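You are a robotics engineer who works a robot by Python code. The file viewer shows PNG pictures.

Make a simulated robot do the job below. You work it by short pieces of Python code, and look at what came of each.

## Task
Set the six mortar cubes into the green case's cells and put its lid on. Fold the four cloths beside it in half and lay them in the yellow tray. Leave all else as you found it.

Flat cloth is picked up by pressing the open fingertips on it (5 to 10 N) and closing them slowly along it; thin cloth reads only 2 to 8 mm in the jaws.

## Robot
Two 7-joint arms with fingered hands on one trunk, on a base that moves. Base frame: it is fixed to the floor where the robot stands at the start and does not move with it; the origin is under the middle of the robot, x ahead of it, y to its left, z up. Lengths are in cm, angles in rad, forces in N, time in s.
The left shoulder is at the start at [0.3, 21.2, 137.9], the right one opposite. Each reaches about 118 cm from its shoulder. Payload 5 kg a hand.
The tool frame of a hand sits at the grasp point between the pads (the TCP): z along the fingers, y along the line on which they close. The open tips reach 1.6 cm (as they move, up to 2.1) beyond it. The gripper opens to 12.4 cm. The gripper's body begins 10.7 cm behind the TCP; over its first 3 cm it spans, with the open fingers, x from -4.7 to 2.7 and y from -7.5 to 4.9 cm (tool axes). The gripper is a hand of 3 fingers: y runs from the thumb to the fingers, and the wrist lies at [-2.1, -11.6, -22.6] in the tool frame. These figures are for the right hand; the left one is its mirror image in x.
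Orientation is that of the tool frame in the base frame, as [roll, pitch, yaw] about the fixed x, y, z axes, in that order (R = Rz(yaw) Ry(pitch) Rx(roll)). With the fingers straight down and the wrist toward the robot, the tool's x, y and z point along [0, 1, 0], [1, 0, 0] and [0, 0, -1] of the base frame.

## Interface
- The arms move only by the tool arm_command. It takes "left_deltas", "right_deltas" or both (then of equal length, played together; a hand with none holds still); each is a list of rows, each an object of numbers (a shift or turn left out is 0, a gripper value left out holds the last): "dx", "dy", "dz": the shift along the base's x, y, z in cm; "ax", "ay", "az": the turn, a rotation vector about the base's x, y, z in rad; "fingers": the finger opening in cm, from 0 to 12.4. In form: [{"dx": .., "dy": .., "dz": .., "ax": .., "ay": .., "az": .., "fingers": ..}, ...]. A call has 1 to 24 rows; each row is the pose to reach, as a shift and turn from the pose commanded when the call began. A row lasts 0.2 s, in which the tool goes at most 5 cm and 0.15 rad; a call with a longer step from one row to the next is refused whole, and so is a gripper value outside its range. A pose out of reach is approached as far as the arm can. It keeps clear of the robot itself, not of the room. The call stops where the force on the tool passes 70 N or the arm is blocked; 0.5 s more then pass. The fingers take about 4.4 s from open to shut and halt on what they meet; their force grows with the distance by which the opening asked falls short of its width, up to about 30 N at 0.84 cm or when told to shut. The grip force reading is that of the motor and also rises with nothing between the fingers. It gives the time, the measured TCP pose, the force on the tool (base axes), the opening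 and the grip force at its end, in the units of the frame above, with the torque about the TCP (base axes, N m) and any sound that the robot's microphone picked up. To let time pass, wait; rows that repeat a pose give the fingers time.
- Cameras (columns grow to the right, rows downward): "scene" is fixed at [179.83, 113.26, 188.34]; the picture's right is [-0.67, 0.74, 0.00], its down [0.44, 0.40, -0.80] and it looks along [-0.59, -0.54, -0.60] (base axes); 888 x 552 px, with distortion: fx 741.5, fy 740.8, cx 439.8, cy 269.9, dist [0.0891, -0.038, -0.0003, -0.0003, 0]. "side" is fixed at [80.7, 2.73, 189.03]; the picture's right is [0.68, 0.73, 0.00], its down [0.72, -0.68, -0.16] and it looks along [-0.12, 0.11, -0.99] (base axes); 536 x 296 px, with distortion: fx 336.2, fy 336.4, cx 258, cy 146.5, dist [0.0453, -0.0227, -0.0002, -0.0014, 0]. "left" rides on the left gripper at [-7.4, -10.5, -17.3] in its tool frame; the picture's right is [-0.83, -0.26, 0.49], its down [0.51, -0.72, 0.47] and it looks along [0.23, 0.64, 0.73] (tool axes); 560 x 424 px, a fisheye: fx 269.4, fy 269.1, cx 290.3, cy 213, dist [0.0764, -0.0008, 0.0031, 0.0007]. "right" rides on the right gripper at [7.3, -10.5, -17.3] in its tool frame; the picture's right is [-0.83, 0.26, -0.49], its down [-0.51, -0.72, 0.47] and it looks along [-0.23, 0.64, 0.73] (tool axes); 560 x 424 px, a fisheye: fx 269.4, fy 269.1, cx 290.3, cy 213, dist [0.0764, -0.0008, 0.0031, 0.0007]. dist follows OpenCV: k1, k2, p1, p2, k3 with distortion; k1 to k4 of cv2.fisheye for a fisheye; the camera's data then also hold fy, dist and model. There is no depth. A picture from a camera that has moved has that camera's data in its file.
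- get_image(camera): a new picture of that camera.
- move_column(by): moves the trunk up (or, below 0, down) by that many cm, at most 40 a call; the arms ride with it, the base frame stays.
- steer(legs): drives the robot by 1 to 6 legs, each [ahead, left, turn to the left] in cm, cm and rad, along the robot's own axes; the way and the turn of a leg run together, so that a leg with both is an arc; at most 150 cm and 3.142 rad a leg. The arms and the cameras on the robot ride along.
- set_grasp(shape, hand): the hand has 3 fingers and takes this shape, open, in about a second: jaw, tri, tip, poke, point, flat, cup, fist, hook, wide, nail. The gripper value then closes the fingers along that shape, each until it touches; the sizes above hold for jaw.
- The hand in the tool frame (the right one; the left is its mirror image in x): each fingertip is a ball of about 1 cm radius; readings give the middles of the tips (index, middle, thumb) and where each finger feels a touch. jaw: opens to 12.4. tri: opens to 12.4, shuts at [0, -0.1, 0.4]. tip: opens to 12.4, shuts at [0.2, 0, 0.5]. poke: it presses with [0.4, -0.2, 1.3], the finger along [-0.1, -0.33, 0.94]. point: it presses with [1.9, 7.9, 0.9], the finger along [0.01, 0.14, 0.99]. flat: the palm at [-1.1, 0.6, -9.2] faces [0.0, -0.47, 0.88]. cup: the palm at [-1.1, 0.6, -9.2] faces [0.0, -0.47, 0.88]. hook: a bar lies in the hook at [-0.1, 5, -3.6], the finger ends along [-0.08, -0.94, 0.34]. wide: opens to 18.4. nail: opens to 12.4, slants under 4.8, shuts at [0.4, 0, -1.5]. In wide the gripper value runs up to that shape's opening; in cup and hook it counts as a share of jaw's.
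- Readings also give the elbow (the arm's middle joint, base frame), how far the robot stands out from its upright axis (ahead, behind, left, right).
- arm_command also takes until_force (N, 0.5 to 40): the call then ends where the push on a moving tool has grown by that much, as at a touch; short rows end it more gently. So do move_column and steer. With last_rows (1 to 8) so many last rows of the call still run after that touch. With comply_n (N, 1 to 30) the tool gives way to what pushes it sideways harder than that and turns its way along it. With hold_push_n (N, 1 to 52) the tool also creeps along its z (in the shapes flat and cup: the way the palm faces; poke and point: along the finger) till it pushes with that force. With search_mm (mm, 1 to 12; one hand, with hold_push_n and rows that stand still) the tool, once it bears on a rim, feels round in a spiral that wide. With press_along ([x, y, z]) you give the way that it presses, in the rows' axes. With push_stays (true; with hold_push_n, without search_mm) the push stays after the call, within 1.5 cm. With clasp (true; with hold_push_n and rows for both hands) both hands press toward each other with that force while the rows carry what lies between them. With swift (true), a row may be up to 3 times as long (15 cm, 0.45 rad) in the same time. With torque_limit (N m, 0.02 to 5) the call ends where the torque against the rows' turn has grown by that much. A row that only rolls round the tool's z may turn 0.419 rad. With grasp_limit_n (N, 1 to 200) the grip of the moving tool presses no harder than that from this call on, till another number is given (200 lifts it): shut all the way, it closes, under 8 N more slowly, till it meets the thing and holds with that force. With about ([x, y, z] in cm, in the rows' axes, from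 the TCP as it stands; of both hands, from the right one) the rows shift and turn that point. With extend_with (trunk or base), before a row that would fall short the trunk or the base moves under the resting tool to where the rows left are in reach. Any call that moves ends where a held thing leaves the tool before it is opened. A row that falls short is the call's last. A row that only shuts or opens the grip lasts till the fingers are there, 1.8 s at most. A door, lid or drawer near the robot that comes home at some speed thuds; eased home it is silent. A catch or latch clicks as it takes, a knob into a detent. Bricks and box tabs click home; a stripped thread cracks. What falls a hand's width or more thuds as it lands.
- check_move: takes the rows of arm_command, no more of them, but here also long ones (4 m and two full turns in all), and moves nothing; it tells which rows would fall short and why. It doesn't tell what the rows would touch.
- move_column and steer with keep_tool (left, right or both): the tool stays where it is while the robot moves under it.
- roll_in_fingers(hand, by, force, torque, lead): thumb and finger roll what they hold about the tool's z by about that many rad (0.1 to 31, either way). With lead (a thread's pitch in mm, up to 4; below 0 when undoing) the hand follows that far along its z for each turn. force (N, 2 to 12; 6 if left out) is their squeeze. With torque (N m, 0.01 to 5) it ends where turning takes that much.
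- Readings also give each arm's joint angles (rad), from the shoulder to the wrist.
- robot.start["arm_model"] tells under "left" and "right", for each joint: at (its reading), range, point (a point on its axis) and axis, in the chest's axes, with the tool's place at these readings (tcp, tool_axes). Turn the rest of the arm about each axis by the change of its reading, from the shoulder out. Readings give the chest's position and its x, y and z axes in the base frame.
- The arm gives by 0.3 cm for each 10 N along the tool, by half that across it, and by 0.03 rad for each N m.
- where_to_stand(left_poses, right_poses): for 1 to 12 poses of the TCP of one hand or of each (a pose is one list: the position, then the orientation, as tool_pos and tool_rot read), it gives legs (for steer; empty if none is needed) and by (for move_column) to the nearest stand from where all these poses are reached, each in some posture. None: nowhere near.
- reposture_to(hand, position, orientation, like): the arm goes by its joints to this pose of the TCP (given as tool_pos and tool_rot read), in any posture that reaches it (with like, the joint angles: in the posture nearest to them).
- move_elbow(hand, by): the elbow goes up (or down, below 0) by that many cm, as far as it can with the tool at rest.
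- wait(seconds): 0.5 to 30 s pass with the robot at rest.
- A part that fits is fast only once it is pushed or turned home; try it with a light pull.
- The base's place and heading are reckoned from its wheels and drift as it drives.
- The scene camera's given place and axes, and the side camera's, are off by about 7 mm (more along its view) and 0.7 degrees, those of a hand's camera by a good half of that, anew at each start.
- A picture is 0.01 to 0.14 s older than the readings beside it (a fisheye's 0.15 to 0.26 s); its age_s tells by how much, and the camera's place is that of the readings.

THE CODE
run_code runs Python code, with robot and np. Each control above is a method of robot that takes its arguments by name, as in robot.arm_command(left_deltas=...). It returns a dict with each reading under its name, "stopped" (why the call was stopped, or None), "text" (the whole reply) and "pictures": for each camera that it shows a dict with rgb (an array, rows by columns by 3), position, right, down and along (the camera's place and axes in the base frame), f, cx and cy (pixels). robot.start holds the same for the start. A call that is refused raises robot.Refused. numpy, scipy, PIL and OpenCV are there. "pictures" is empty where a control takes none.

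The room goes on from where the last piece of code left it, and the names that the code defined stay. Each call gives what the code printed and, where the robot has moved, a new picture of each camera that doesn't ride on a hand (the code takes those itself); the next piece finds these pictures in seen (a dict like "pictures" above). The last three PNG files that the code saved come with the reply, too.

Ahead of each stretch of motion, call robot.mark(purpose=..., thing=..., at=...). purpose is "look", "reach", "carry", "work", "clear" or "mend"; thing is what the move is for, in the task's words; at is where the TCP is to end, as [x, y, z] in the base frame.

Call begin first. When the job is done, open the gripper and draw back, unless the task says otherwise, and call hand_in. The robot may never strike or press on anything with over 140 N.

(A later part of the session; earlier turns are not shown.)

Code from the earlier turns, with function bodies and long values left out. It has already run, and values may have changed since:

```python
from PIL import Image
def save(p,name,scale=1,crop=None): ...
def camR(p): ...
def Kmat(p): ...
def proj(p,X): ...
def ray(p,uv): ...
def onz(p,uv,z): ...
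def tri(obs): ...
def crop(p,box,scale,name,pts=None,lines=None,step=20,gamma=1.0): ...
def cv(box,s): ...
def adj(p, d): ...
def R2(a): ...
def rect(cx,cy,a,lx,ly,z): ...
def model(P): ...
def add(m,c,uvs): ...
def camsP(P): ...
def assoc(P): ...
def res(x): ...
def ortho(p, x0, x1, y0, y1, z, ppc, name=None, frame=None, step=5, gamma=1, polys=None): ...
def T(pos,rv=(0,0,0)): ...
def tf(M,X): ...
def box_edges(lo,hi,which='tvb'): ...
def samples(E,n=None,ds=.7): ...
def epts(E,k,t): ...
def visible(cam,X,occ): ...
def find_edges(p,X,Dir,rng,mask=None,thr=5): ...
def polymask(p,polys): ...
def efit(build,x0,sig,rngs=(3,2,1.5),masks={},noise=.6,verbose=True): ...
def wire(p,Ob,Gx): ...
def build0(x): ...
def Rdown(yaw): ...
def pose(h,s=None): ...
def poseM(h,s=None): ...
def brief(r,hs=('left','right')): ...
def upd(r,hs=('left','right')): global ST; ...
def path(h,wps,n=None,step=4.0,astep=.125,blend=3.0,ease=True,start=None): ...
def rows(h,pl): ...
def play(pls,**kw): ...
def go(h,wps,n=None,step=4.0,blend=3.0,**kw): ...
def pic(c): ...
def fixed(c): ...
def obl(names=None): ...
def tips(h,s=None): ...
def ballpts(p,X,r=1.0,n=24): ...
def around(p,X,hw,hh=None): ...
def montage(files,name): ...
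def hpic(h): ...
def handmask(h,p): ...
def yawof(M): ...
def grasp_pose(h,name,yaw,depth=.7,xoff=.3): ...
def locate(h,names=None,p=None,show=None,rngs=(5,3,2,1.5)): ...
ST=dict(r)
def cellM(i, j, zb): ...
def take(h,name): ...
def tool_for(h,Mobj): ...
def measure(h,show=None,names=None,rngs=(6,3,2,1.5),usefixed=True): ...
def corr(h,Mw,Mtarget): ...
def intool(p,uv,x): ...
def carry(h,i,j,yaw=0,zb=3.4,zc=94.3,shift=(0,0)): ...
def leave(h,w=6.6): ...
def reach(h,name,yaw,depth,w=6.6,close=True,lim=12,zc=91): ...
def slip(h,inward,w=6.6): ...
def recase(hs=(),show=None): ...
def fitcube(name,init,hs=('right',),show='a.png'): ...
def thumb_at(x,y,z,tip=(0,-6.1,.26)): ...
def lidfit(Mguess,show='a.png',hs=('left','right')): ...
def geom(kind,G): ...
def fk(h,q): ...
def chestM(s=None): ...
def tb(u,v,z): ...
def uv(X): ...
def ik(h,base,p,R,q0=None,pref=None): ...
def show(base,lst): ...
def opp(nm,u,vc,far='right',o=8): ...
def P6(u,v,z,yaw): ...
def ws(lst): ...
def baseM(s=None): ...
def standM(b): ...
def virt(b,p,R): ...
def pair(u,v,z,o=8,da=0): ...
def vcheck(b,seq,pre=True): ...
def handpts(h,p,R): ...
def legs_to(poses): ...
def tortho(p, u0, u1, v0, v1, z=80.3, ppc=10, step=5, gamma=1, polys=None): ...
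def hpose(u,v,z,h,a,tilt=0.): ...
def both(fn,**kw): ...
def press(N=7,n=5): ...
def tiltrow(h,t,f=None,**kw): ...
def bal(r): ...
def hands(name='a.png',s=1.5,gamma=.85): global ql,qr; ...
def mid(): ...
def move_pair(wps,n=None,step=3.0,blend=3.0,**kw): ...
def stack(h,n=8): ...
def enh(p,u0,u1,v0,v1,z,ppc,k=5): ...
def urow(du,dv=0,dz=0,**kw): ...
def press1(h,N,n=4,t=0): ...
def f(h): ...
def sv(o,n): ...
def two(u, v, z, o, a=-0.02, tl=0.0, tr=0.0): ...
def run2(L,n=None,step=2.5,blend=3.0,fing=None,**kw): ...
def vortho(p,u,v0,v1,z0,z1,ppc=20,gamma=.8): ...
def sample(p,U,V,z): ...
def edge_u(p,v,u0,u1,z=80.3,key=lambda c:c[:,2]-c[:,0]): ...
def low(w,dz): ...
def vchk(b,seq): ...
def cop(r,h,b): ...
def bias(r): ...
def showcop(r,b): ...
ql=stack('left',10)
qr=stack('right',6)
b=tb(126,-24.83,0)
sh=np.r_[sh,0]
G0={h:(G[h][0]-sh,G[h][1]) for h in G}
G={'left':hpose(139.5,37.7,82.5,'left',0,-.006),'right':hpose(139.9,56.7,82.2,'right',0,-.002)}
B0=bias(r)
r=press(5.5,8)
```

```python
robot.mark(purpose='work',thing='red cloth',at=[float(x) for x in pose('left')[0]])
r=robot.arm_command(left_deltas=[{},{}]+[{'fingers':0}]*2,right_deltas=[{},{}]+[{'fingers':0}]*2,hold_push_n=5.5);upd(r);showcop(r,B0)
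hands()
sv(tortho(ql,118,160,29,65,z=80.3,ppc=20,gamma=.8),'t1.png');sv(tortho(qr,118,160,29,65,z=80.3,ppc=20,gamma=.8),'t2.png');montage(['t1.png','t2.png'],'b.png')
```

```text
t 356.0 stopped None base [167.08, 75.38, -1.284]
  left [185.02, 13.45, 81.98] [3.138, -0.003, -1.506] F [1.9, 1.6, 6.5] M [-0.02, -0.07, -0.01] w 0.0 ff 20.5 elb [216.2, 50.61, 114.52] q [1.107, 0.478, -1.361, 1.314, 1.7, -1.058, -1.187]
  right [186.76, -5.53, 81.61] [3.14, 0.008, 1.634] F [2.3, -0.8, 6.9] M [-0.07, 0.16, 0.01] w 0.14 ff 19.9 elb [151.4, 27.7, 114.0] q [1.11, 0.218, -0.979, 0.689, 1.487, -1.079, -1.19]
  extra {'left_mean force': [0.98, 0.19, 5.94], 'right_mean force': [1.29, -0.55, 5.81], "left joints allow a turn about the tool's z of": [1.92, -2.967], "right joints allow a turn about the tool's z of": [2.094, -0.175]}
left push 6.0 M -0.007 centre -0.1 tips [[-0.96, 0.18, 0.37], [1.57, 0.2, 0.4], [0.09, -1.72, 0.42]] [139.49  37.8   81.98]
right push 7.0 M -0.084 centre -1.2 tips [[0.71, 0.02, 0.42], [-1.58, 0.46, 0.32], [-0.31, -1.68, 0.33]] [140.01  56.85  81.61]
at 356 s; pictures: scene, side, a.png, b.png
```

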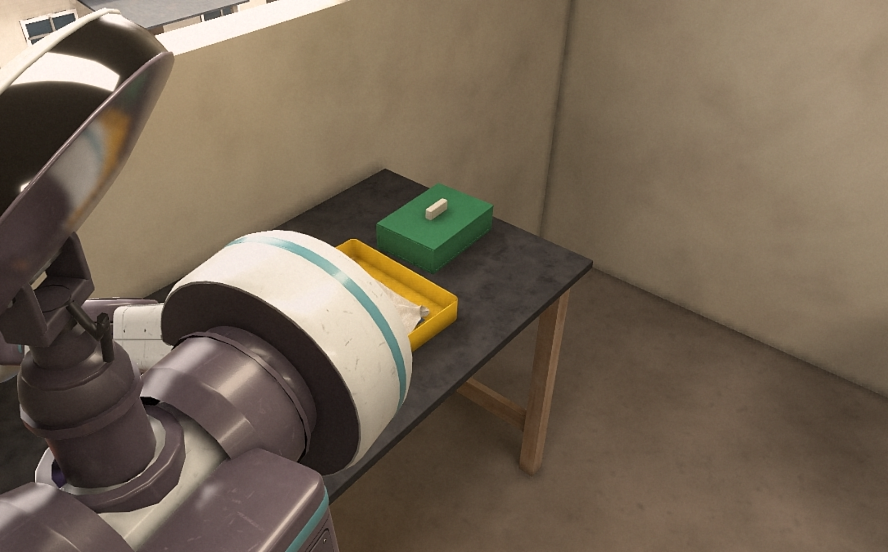

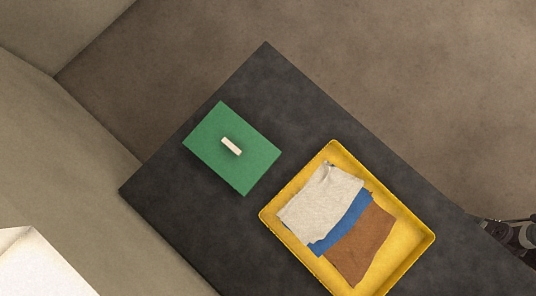

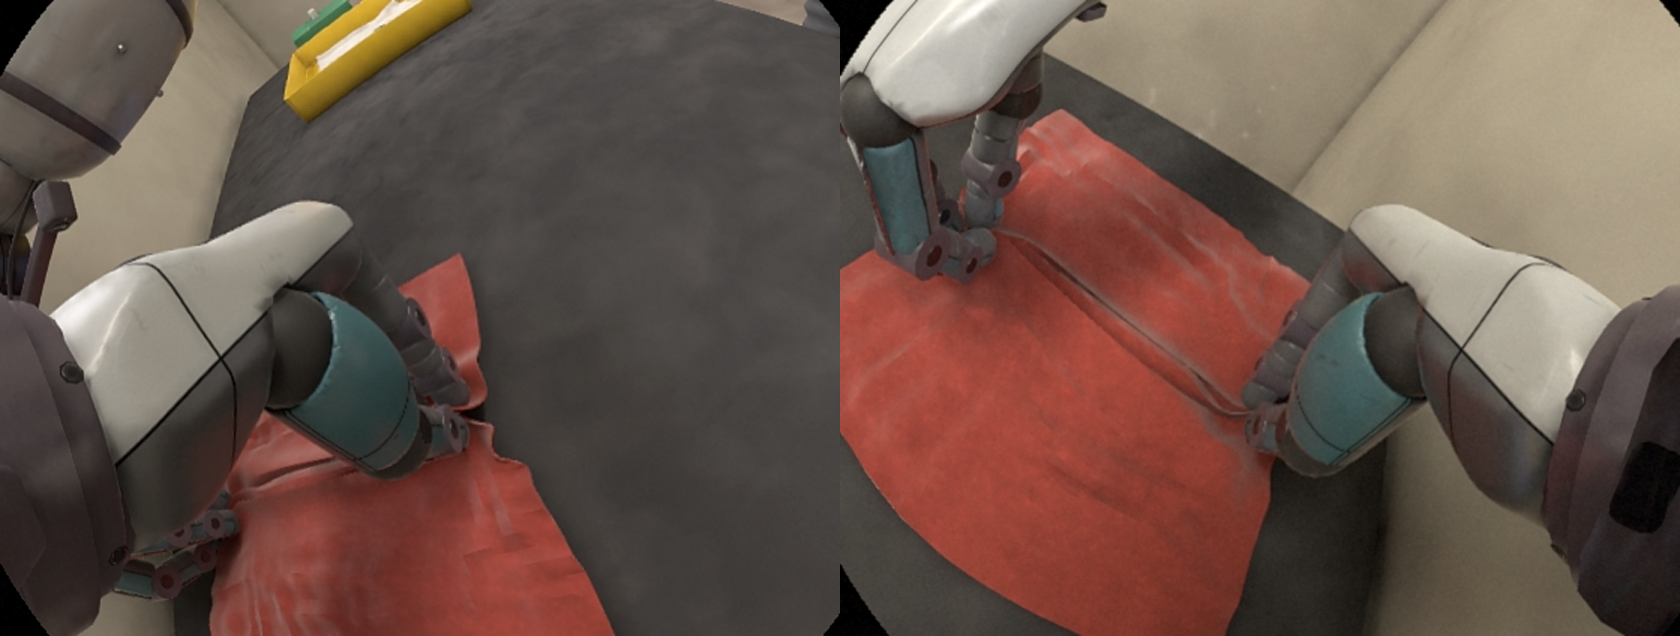

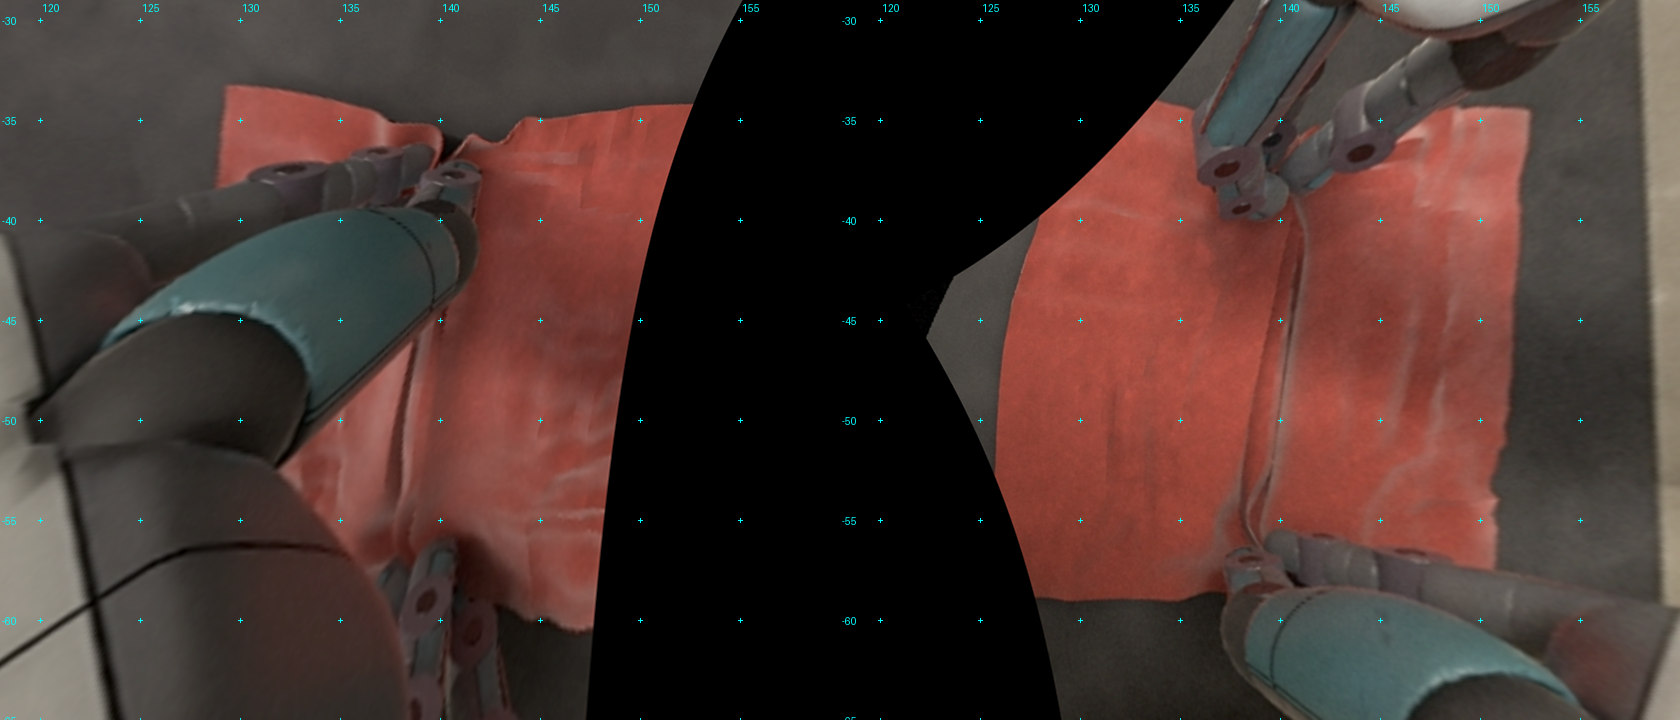

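```python
robot.mark(purpose='carry',thing='red cloth',at=[float(x) for x in two(63.3,28.6,83.7,9.7)['left'][0]])
L=[two(139.75,47.3,87,9.5,.027,-.004,-.002),two(139.3,46.5,95,9.55,.02),two(136,42,103,9.6,0),two(126,33,104.5,9.6,-.02)]
r=run2(L,step=2.4,blend=3)
hands()
print(r['left_fingertips'],r['right_fingertips'])
```

```text
t 360.7 stopped None base [167.08, 75.37, -1.284]
  left [170.78, 26.96, 104.72] [3.138, -0.002, -1.524] F [0.4, 0.5, 0.3] M [-0.1, 0.04, 0.03] w 0.0 ff 20.1 elb [219.71, 49.0, 122.61] q [1.297, 0.546, -1.36, 1.972, 1.559, -1.114, -0.492]
  right [171.62, 7.79, 104.13] [3.138, -0.002, 1.616] F [1.1, 0.3, -0.2] M [-0.02, 0.15, 0.02] w 0.06 ff 20.0 elb [125.19, 31.11, 118.11] q [1.037, 0.778, -0.892, 1.7, 1.518, -1.264, -0.627]
  extra {"left joints allow a turn about the tool's z of": [2.793, -2.967], "right joints allow a turn about the tool's z of": [3.142, -2.618]}
[[-0.96, 0.23, 0.54], [1.51, 0.01, 0.26], [0.07, -1.44, 0.29]] [[0.51, -0.02, 0.49], [-1.46, 0.39, 0.29], [-0.41, -1.68, 0.26]]
at 361 s; pictures: scene, side, a.png
```

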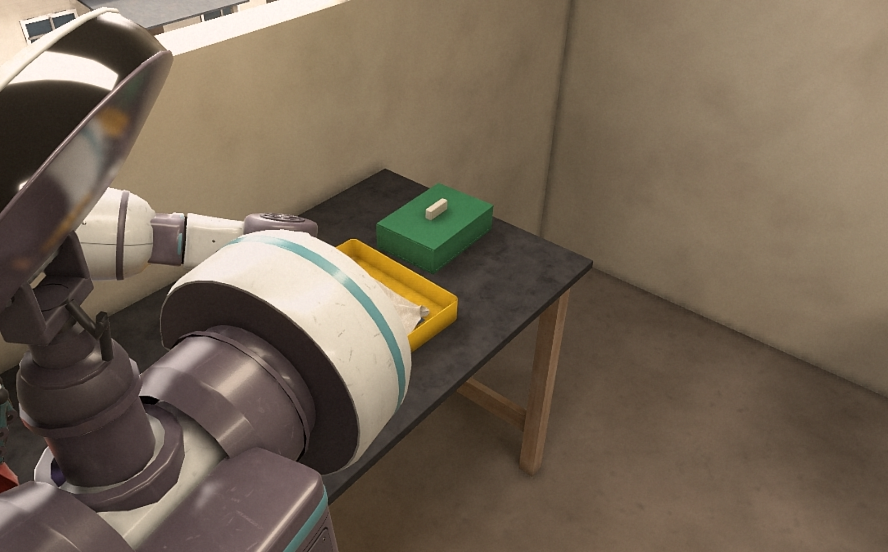

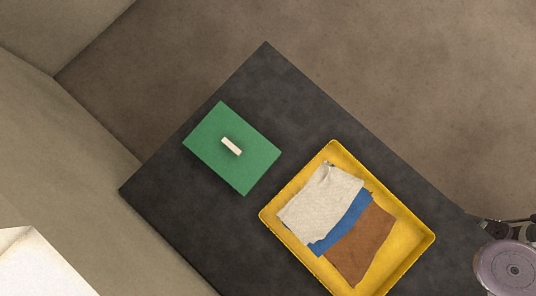

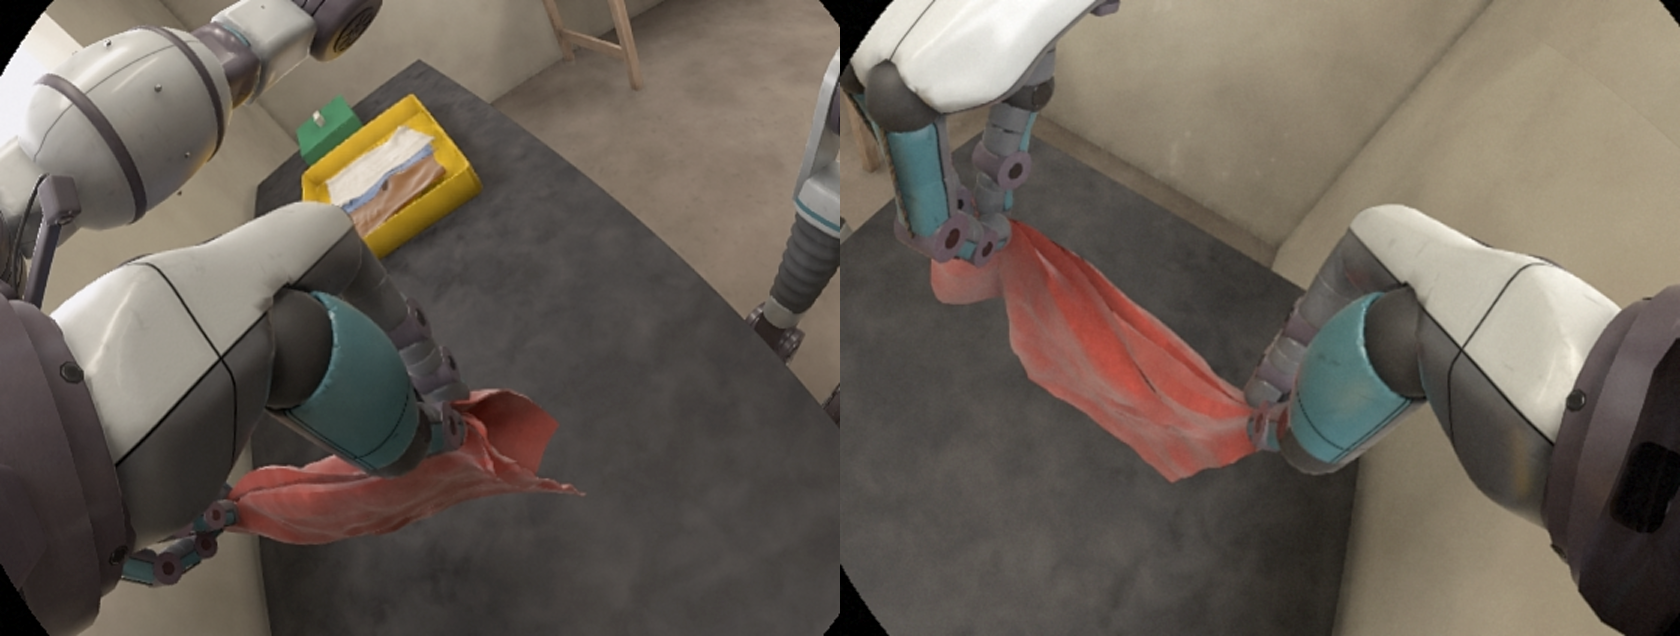

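```python
ql=stack('left',8);qr=stack('right',8)
ql['rgb']=ql['rgb'].astype(np.uint8);qr['rgb']=qr['rgb'].astype(np.uint8)
crop(ql,(140,240,400,380),6,'a.png',step=20,gamma=.7)
crop(qr,(40,120,300,330),5,'b.png',step=20,gamma=.7)
print(uv(pose('left')[0]),uv(pose('right')[0]))
```

```text
[[126.15  23.4  104.72]] [[125.76  42.59 104.13]]
at 361 s; pictures: a.png, b.png
```

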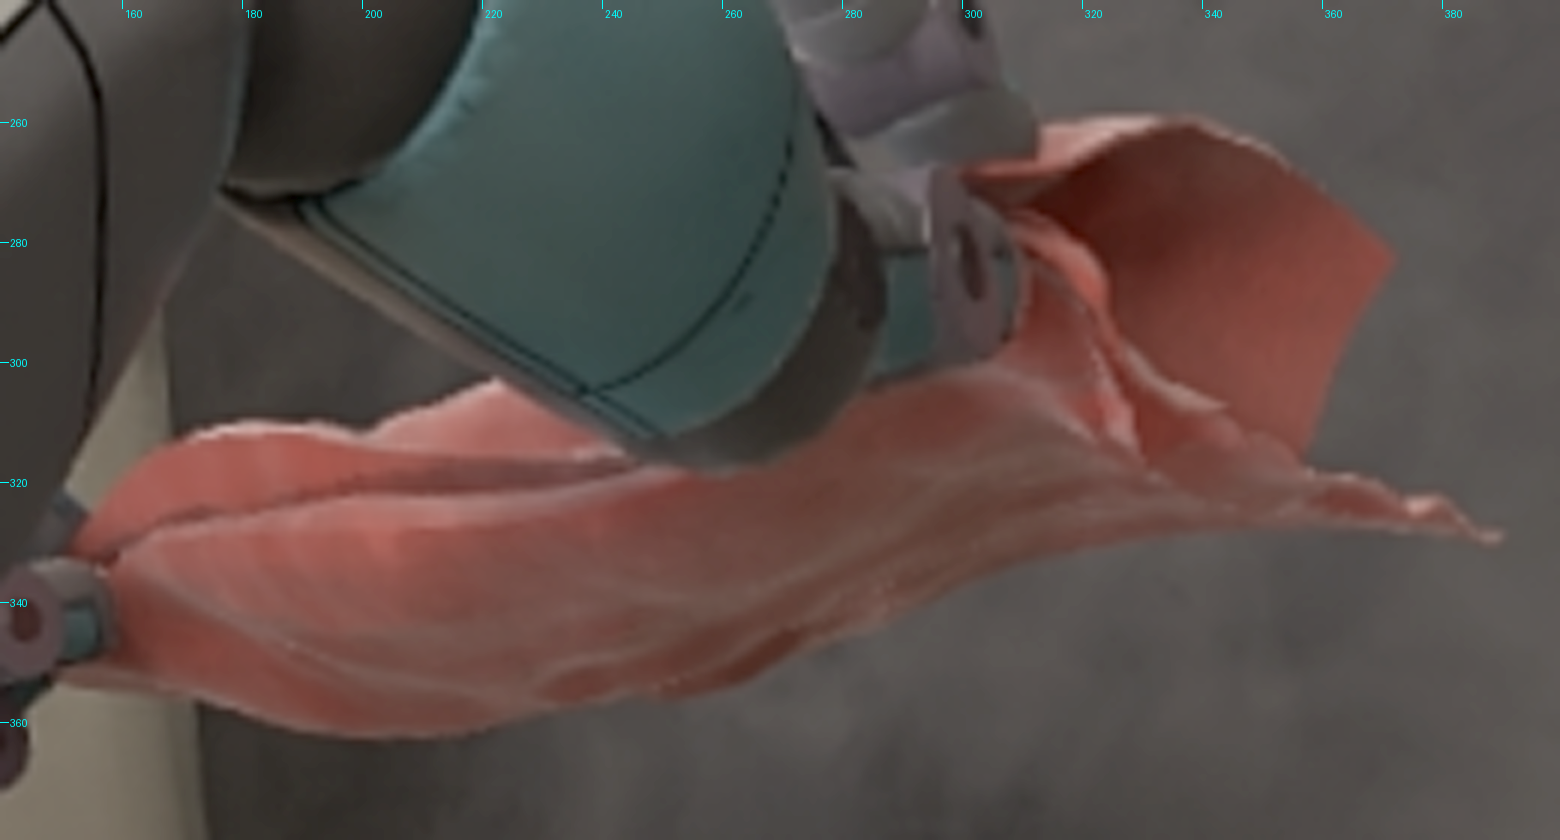

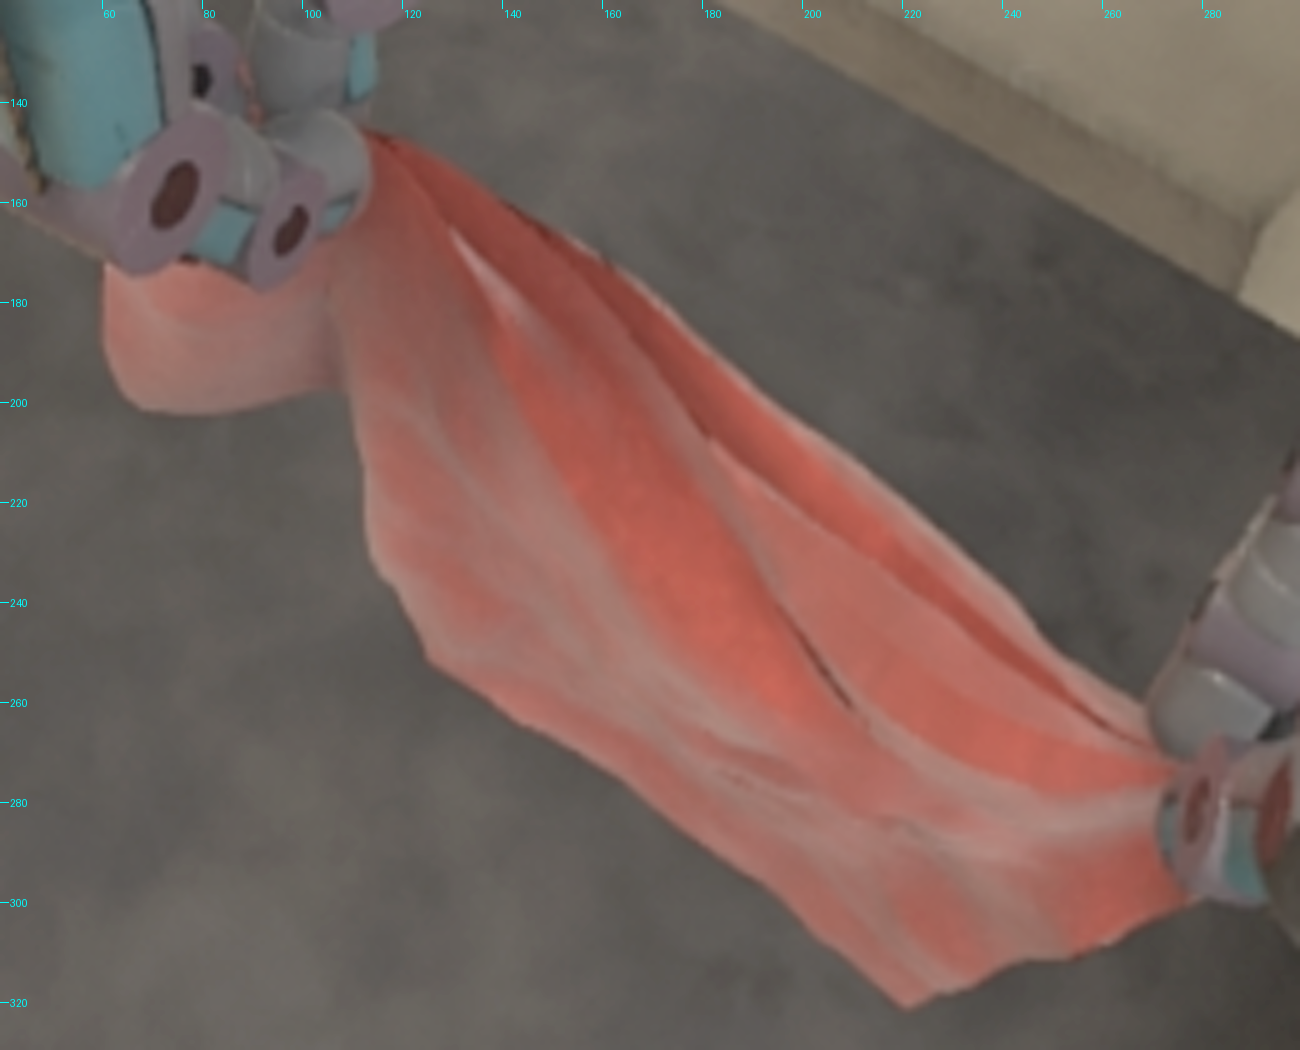

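```python
robot.mark(purpose='carry',thing='red cloth',at=[float(x) for x in two(74.3,28.8,84,9.6)['left'][0]])
b=tb(94,-24.83,0);legs=legs_to([(b[0],b[1],-1.281)]);print(legs)
r=robot.steer(legs=legs);upd(r)
C=[two(78,29.5,104.5,9.6,-.02),two(59,28.8,103.5,9.65,-.02),two(52,28.8,99.6,9.65,-.02)]
LAY=[two(54.5,28.8,96.6,9.65,-.02),two(59.5,28.8,93.8,9.65,-.02),two(65,28.8,91,9.65,-.02),two(70.5,28.8,86.9,9.65,-.02),two(74.2,28.8,84.1,9.65,-.02)]
c=robot.check_move(**{h+'_deltas':rows(h,[(g[h][0],g[h][1],None) for g in C+LAY]) for h in('left','right')});print(c['text'][:200])
if not r['stopped'] and c['text'].startswith('every row'):
    r=run2(C,step=3.0,blend=4)
hands()
sv(tortho(ql,38,84,8,50,z=81.3,ppc=18,gamma=.9),'t1.png');sv(tortho(qr,38,84,8,50,z=81.3,ppc=18,gamma=.9),'t2.png');montage(['t1.png','t2.png'],'b.png')
```

```text
[[-6.71, -30.84, 0.003]]
t 364.2 stopped None base [136.19, 72.8, -1.288]
  left [139.65, 24.35, 104.66] [3.137, -0.002, -1.527] F [0.7, -0.2, 0.0] M [0.03, 0.1, 0.0] w 0.0 ff 20.4 elb [188.49, 46.3, 122.6] q [1.297, 0.546, -1.36, 1.97, 1.559, -1.114, -0.494]
  right [140.39, 5.26, 104.15] [3.138, -0.002, 1.614] F [1.0, 0.2, -0.6] M [-0.01, 0.1, 0.02] w 0.06 ff 19.9 elb [93.89, 28.6, 118.1] q [1.037, 0.778, -0.892, 1.7, 1.518, -1.264, -0.625]
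every row is in reach
left fingertips at the last pose, as now bent (base frame): [[118.5, 28.7, 84.3], [118.8, 26.3, 84.5], [120.2, 27.8, 84.5]]
right fingertips at the last pose, as now bent (base f
t 368.6 stopped None base [136.16, 72.79, -1.288]
  left [96.59, 26.32, 100.25] [-3.14, -0.007, -1.527] F [0.4, -0.1, 0.5] M [-0.02, 0.0, 0.0] w 0.0 ff 20.1 elb [151.59, 33.8, 120.89] q [1.29, -0.29, -1.562, 1.456, 1.236, -1.002, -0.099]
  right [97.44, 7.05, 99.97] [-3.14, 0.007, 1.614] F [0.4, 0.3, -0.3] M [-0.01, 0.03, 0.02] w 0.06 ff 20.4 elb [72.9, 46.18, 130.39] q [0.609, 1.403, -0.67, 1.567, 2.063, -1.227, -1.396]
  extra {"left joints allow a turn about the tool's z of": [0.524, -1.222], "right joints allow a turn about the tool's z of": [0.873, -2.094]}
at 369 s; pictures: scene, side, a.png, b.png
```

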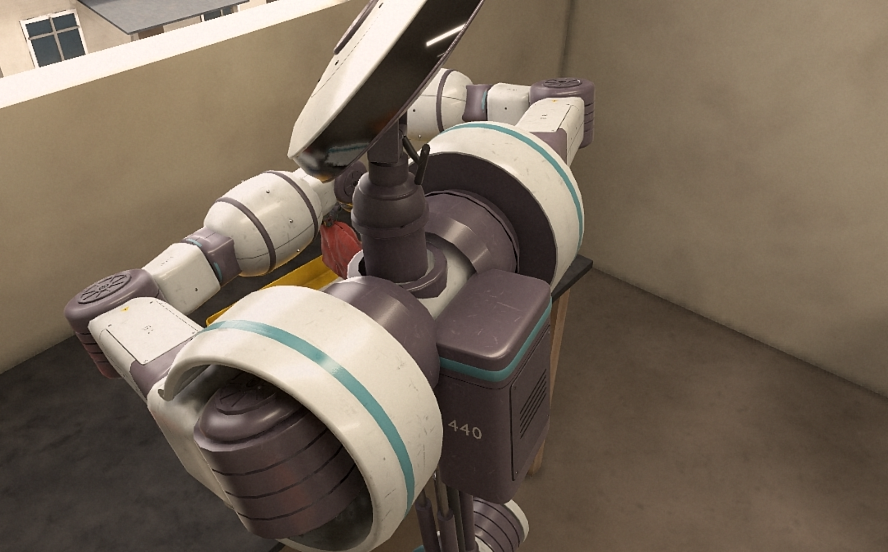

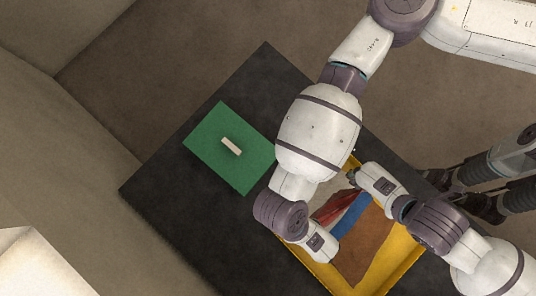

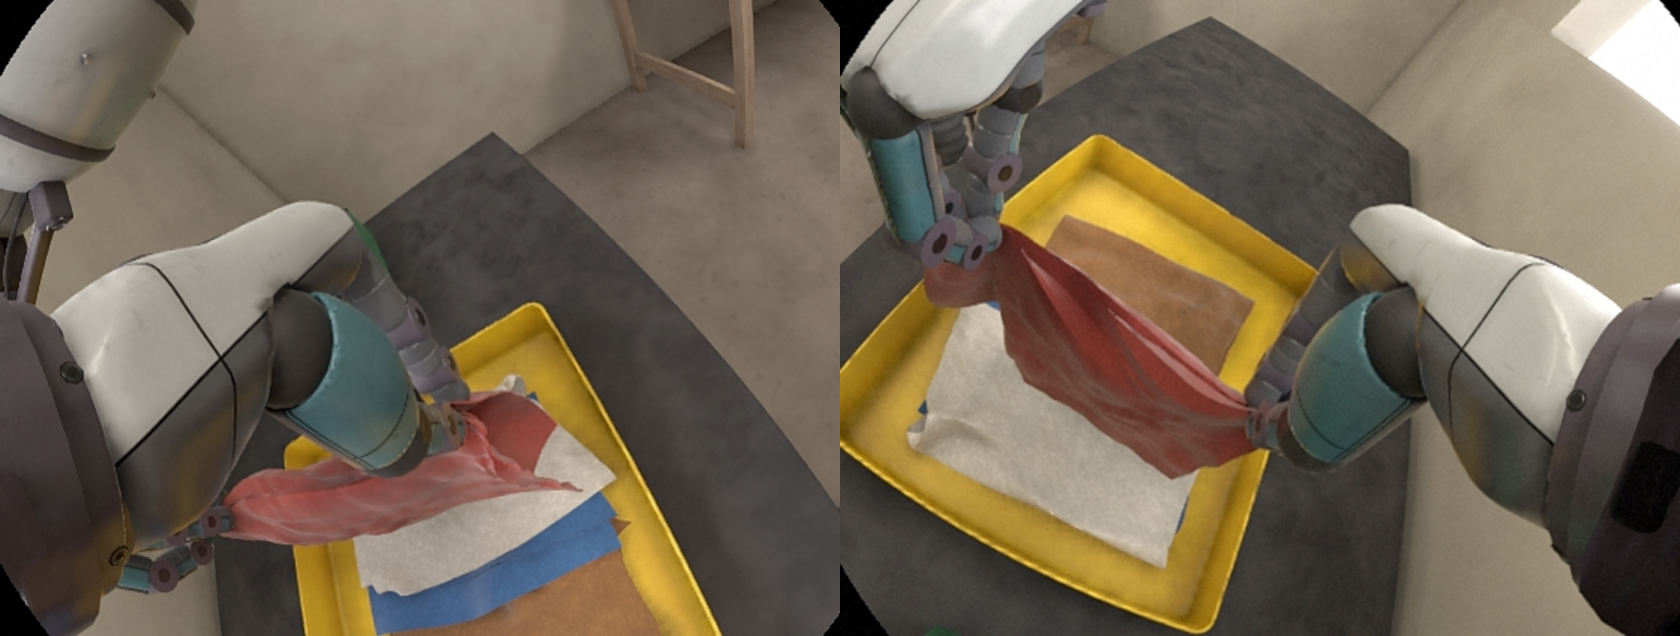

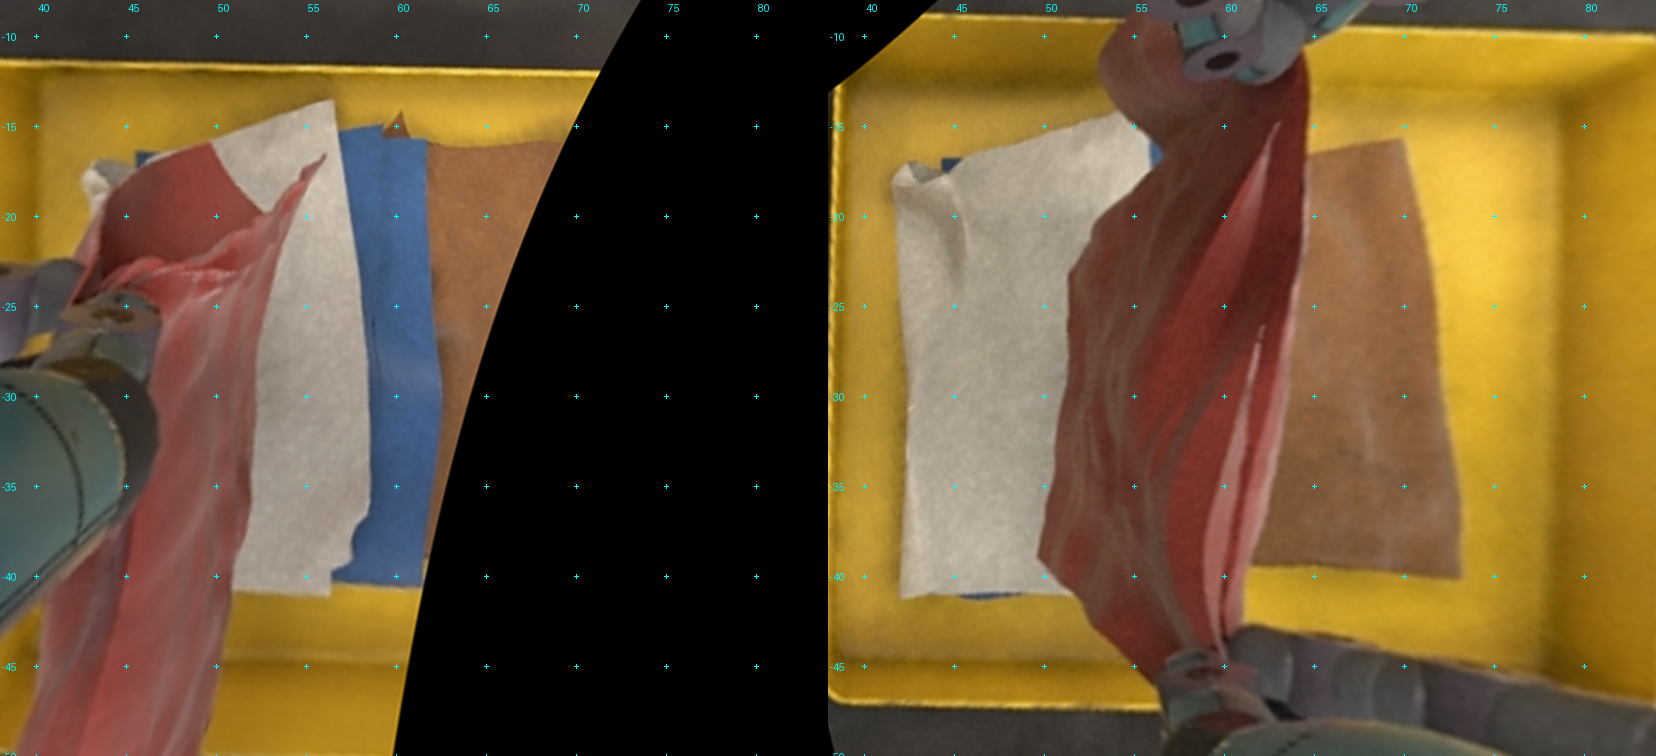

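```python
LAY=[two(54,28.6,96.5,9.65,-.02),two(59,28.6,93.7,9.65,-.02),two(64.3,28.6,91,9.65,-.02),two(69.7,28.6,87,9.65,-.02),two(73.3,28.6,84.3,9.65,-.02)]
r=run2(LAY,step=1.6,blend=2)
hands()
sv(tortho(ql,44,84,10,48,z=81.5,ppc=20,gamma=.9),'t1.png');sv(tortho(qr,44,84,10,48,z=81.5,ppc=20,gamma=.9),'t2.png');montage(['t1.png','t2.png'],'b.png')
print(uv(pose('left')[0]),uv(pose('right')[0]))
```

```text
t 373.7 stopped None base [136.16, 72.79, -1.288]
  left [117.92, 28.09, 84.74] [-3.14, 0.003, -1.527] F [-0.1, 0.0, 0.1] M [-0.02, -0.01, 0.0] w 0.0 ff 19.9 elb [171.2, 40.0, 113.48] q [1.152, 0.147, -1.679, 1.702, 1.19, -0.845, -0.271]
  right [118.8, 8.77, 84.35] [3.136, 0.0, 1.616] F [0.7, -0.3, -0.4] M [0.09, 0.07, 0.06] w 0.06 ff 19.7 elb [81.2, 40.39, 117.3] q [0.653, 1.063, -0.855, 1.627, 1.709, -1.009, -1.122]
  extra {"left joints allow a turn about the tool's z of": [2.967, -2.443], "right joints allow a turn about the tool's z of": [2.094, -2.443]}
[[73.47 18.88 84.74]] [[73.11 38.22 84.35]]
at 374 s; pictures: scene, side, a.png, b.png
```

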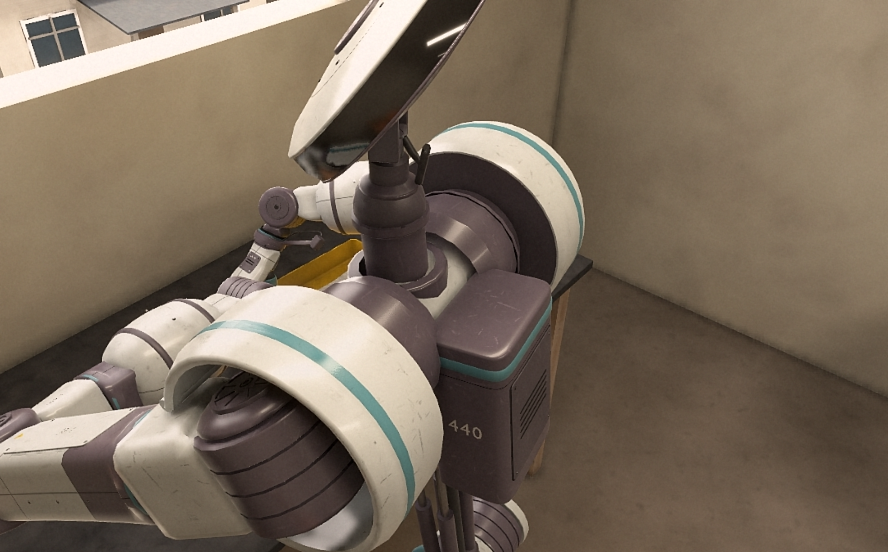

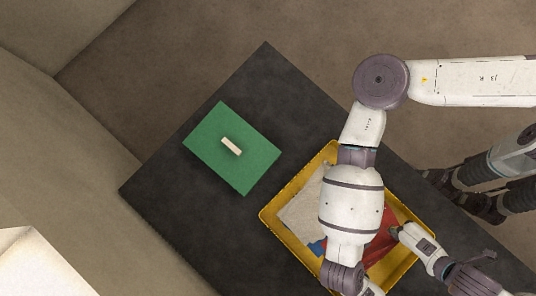

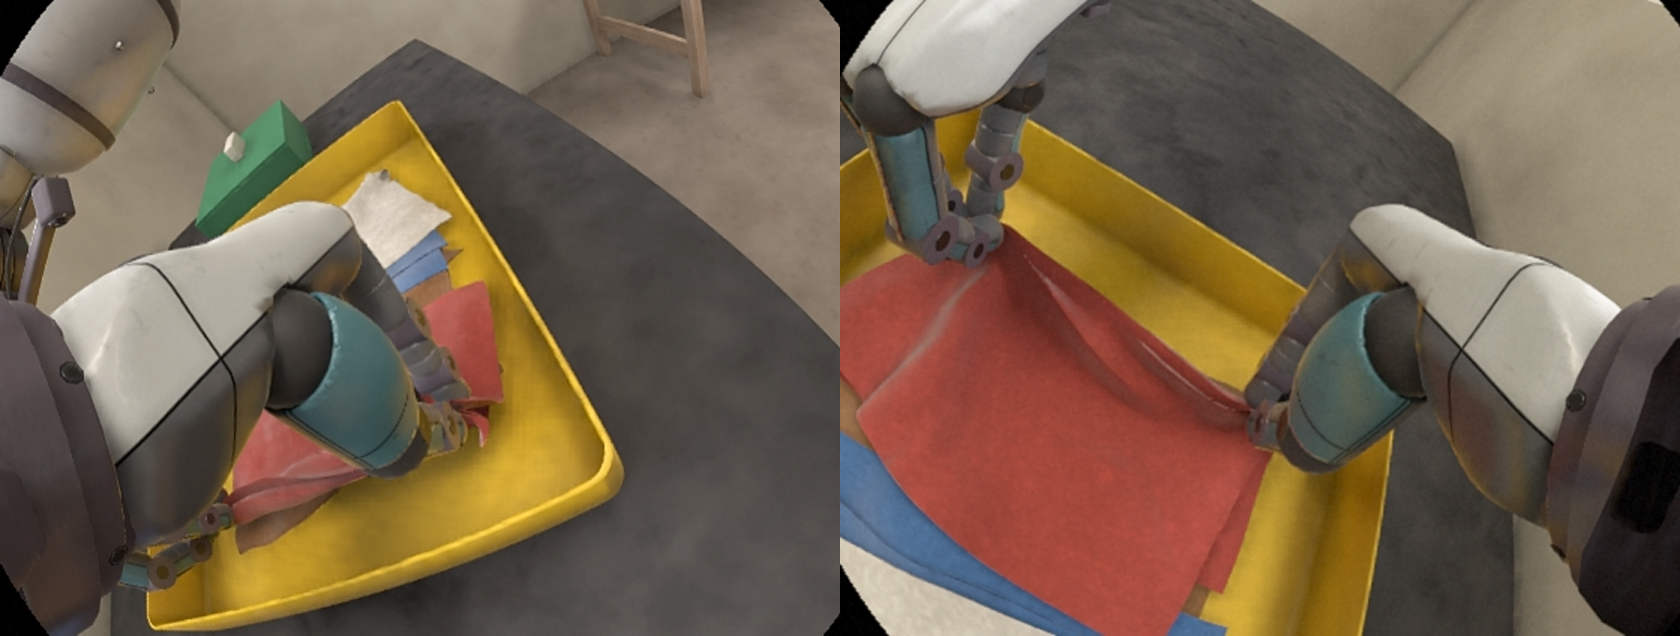

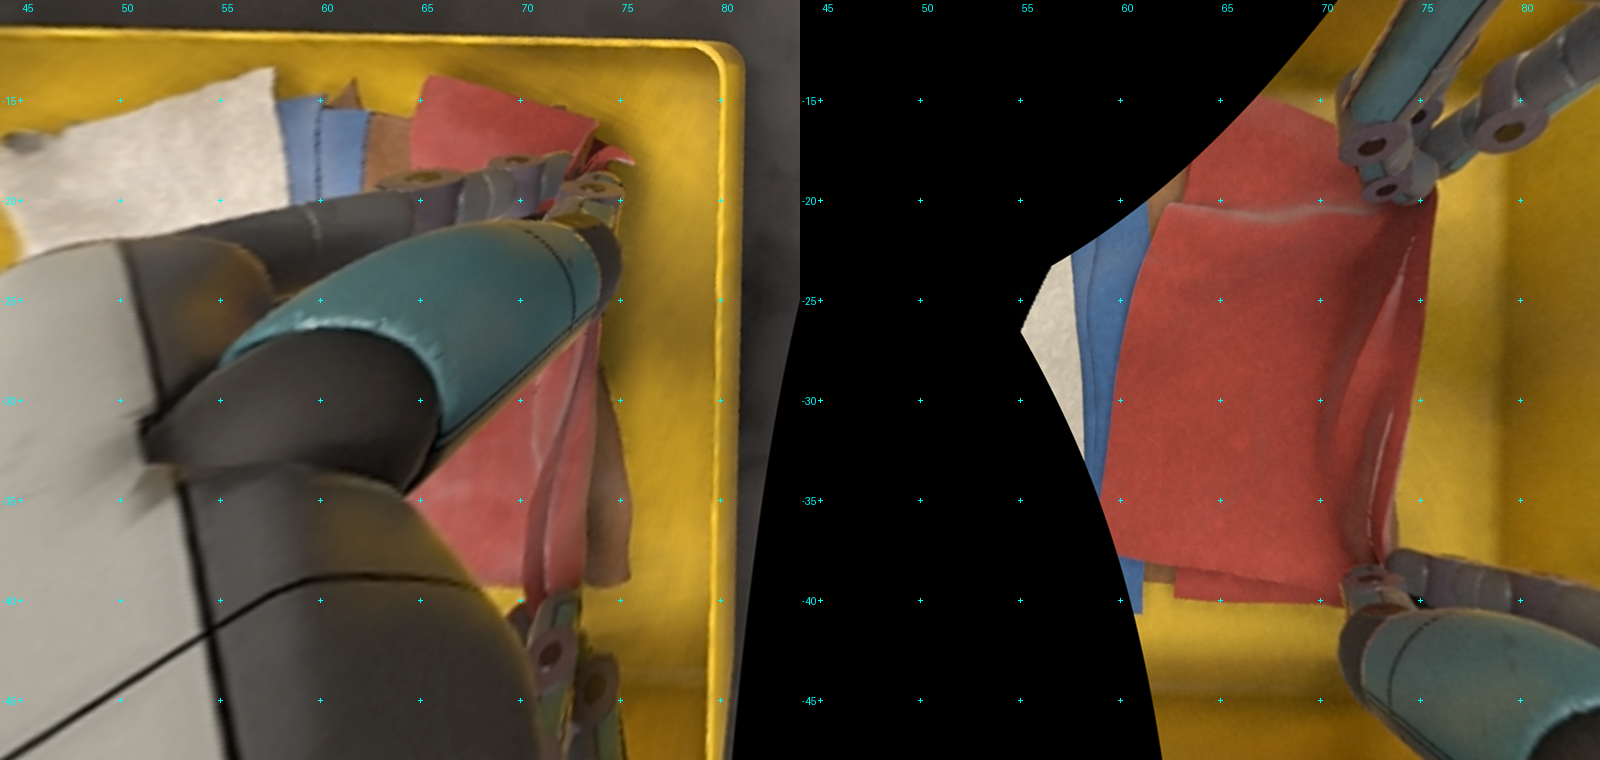

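```python
robot.mark(purpose='mend',thing='red cloth',at=[float(x) for x in two(61.5,28.6,84.4,9.65)['left'][0]])
r=run2([two(72,28.6,90,9.7,-.02),two(72.5,28.6,96,9.8,-.02),two(75,28.6,100.3,9.85,-.02)],step=2.2,blend=2)
hands()
ql=stack('left',6);qr=stack('right',6)
ql['rgb']=ql['rgb'].astype(np.uint8);qr['rgb']=qr['rgb'].astype(np.uint8)
crop(ql,(140,230,410,390),4,'t1.png',step=20,gamma=.8);crop(qr,(40,120,300,340),3,'t2.png',step=20,gamma=.8);montage(['t1.png','t2.png'],'b.png')
sc=fixed('scene');crop(sc,(200,200,380,360),5,'c.png',step=0,gamma=.8)
```

```text
t 376.9 stopped None base [136.16, 72.79, -1.288]
  left [119.72, 28.32, 100.59] [-3.142, 0.001, -1.525] F [0.0, 0.2, 0.0] M [-0.06, -0.01, 0.04] w 0.0 ff 20.3 elb [174.38, 37.11, 121.39] q [1.326, 0.194, -1.55, 1.904, 1.311, -0.997, -0.14]
  right [120.54, 8.64, 100.3] [3.14, -0.005, 1.614] F [0.5, 0.3, -0.6] M [-0.01, 0.04, 0.01] w 0.06 ff 20.1 elb [79.4, 38.92, 122.81] q [0.815, 1.147, -0.799, 1.805, 1.744, -1.168, -0.902]
  extra {"left joints allow a turn about the tool's z of": [2.967, -1.745], "right joints allow a turn about the tool's z of": [3.316, -2.443]}
at 378 s; pictures: scene, side, a.png, b.png, c.png
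```

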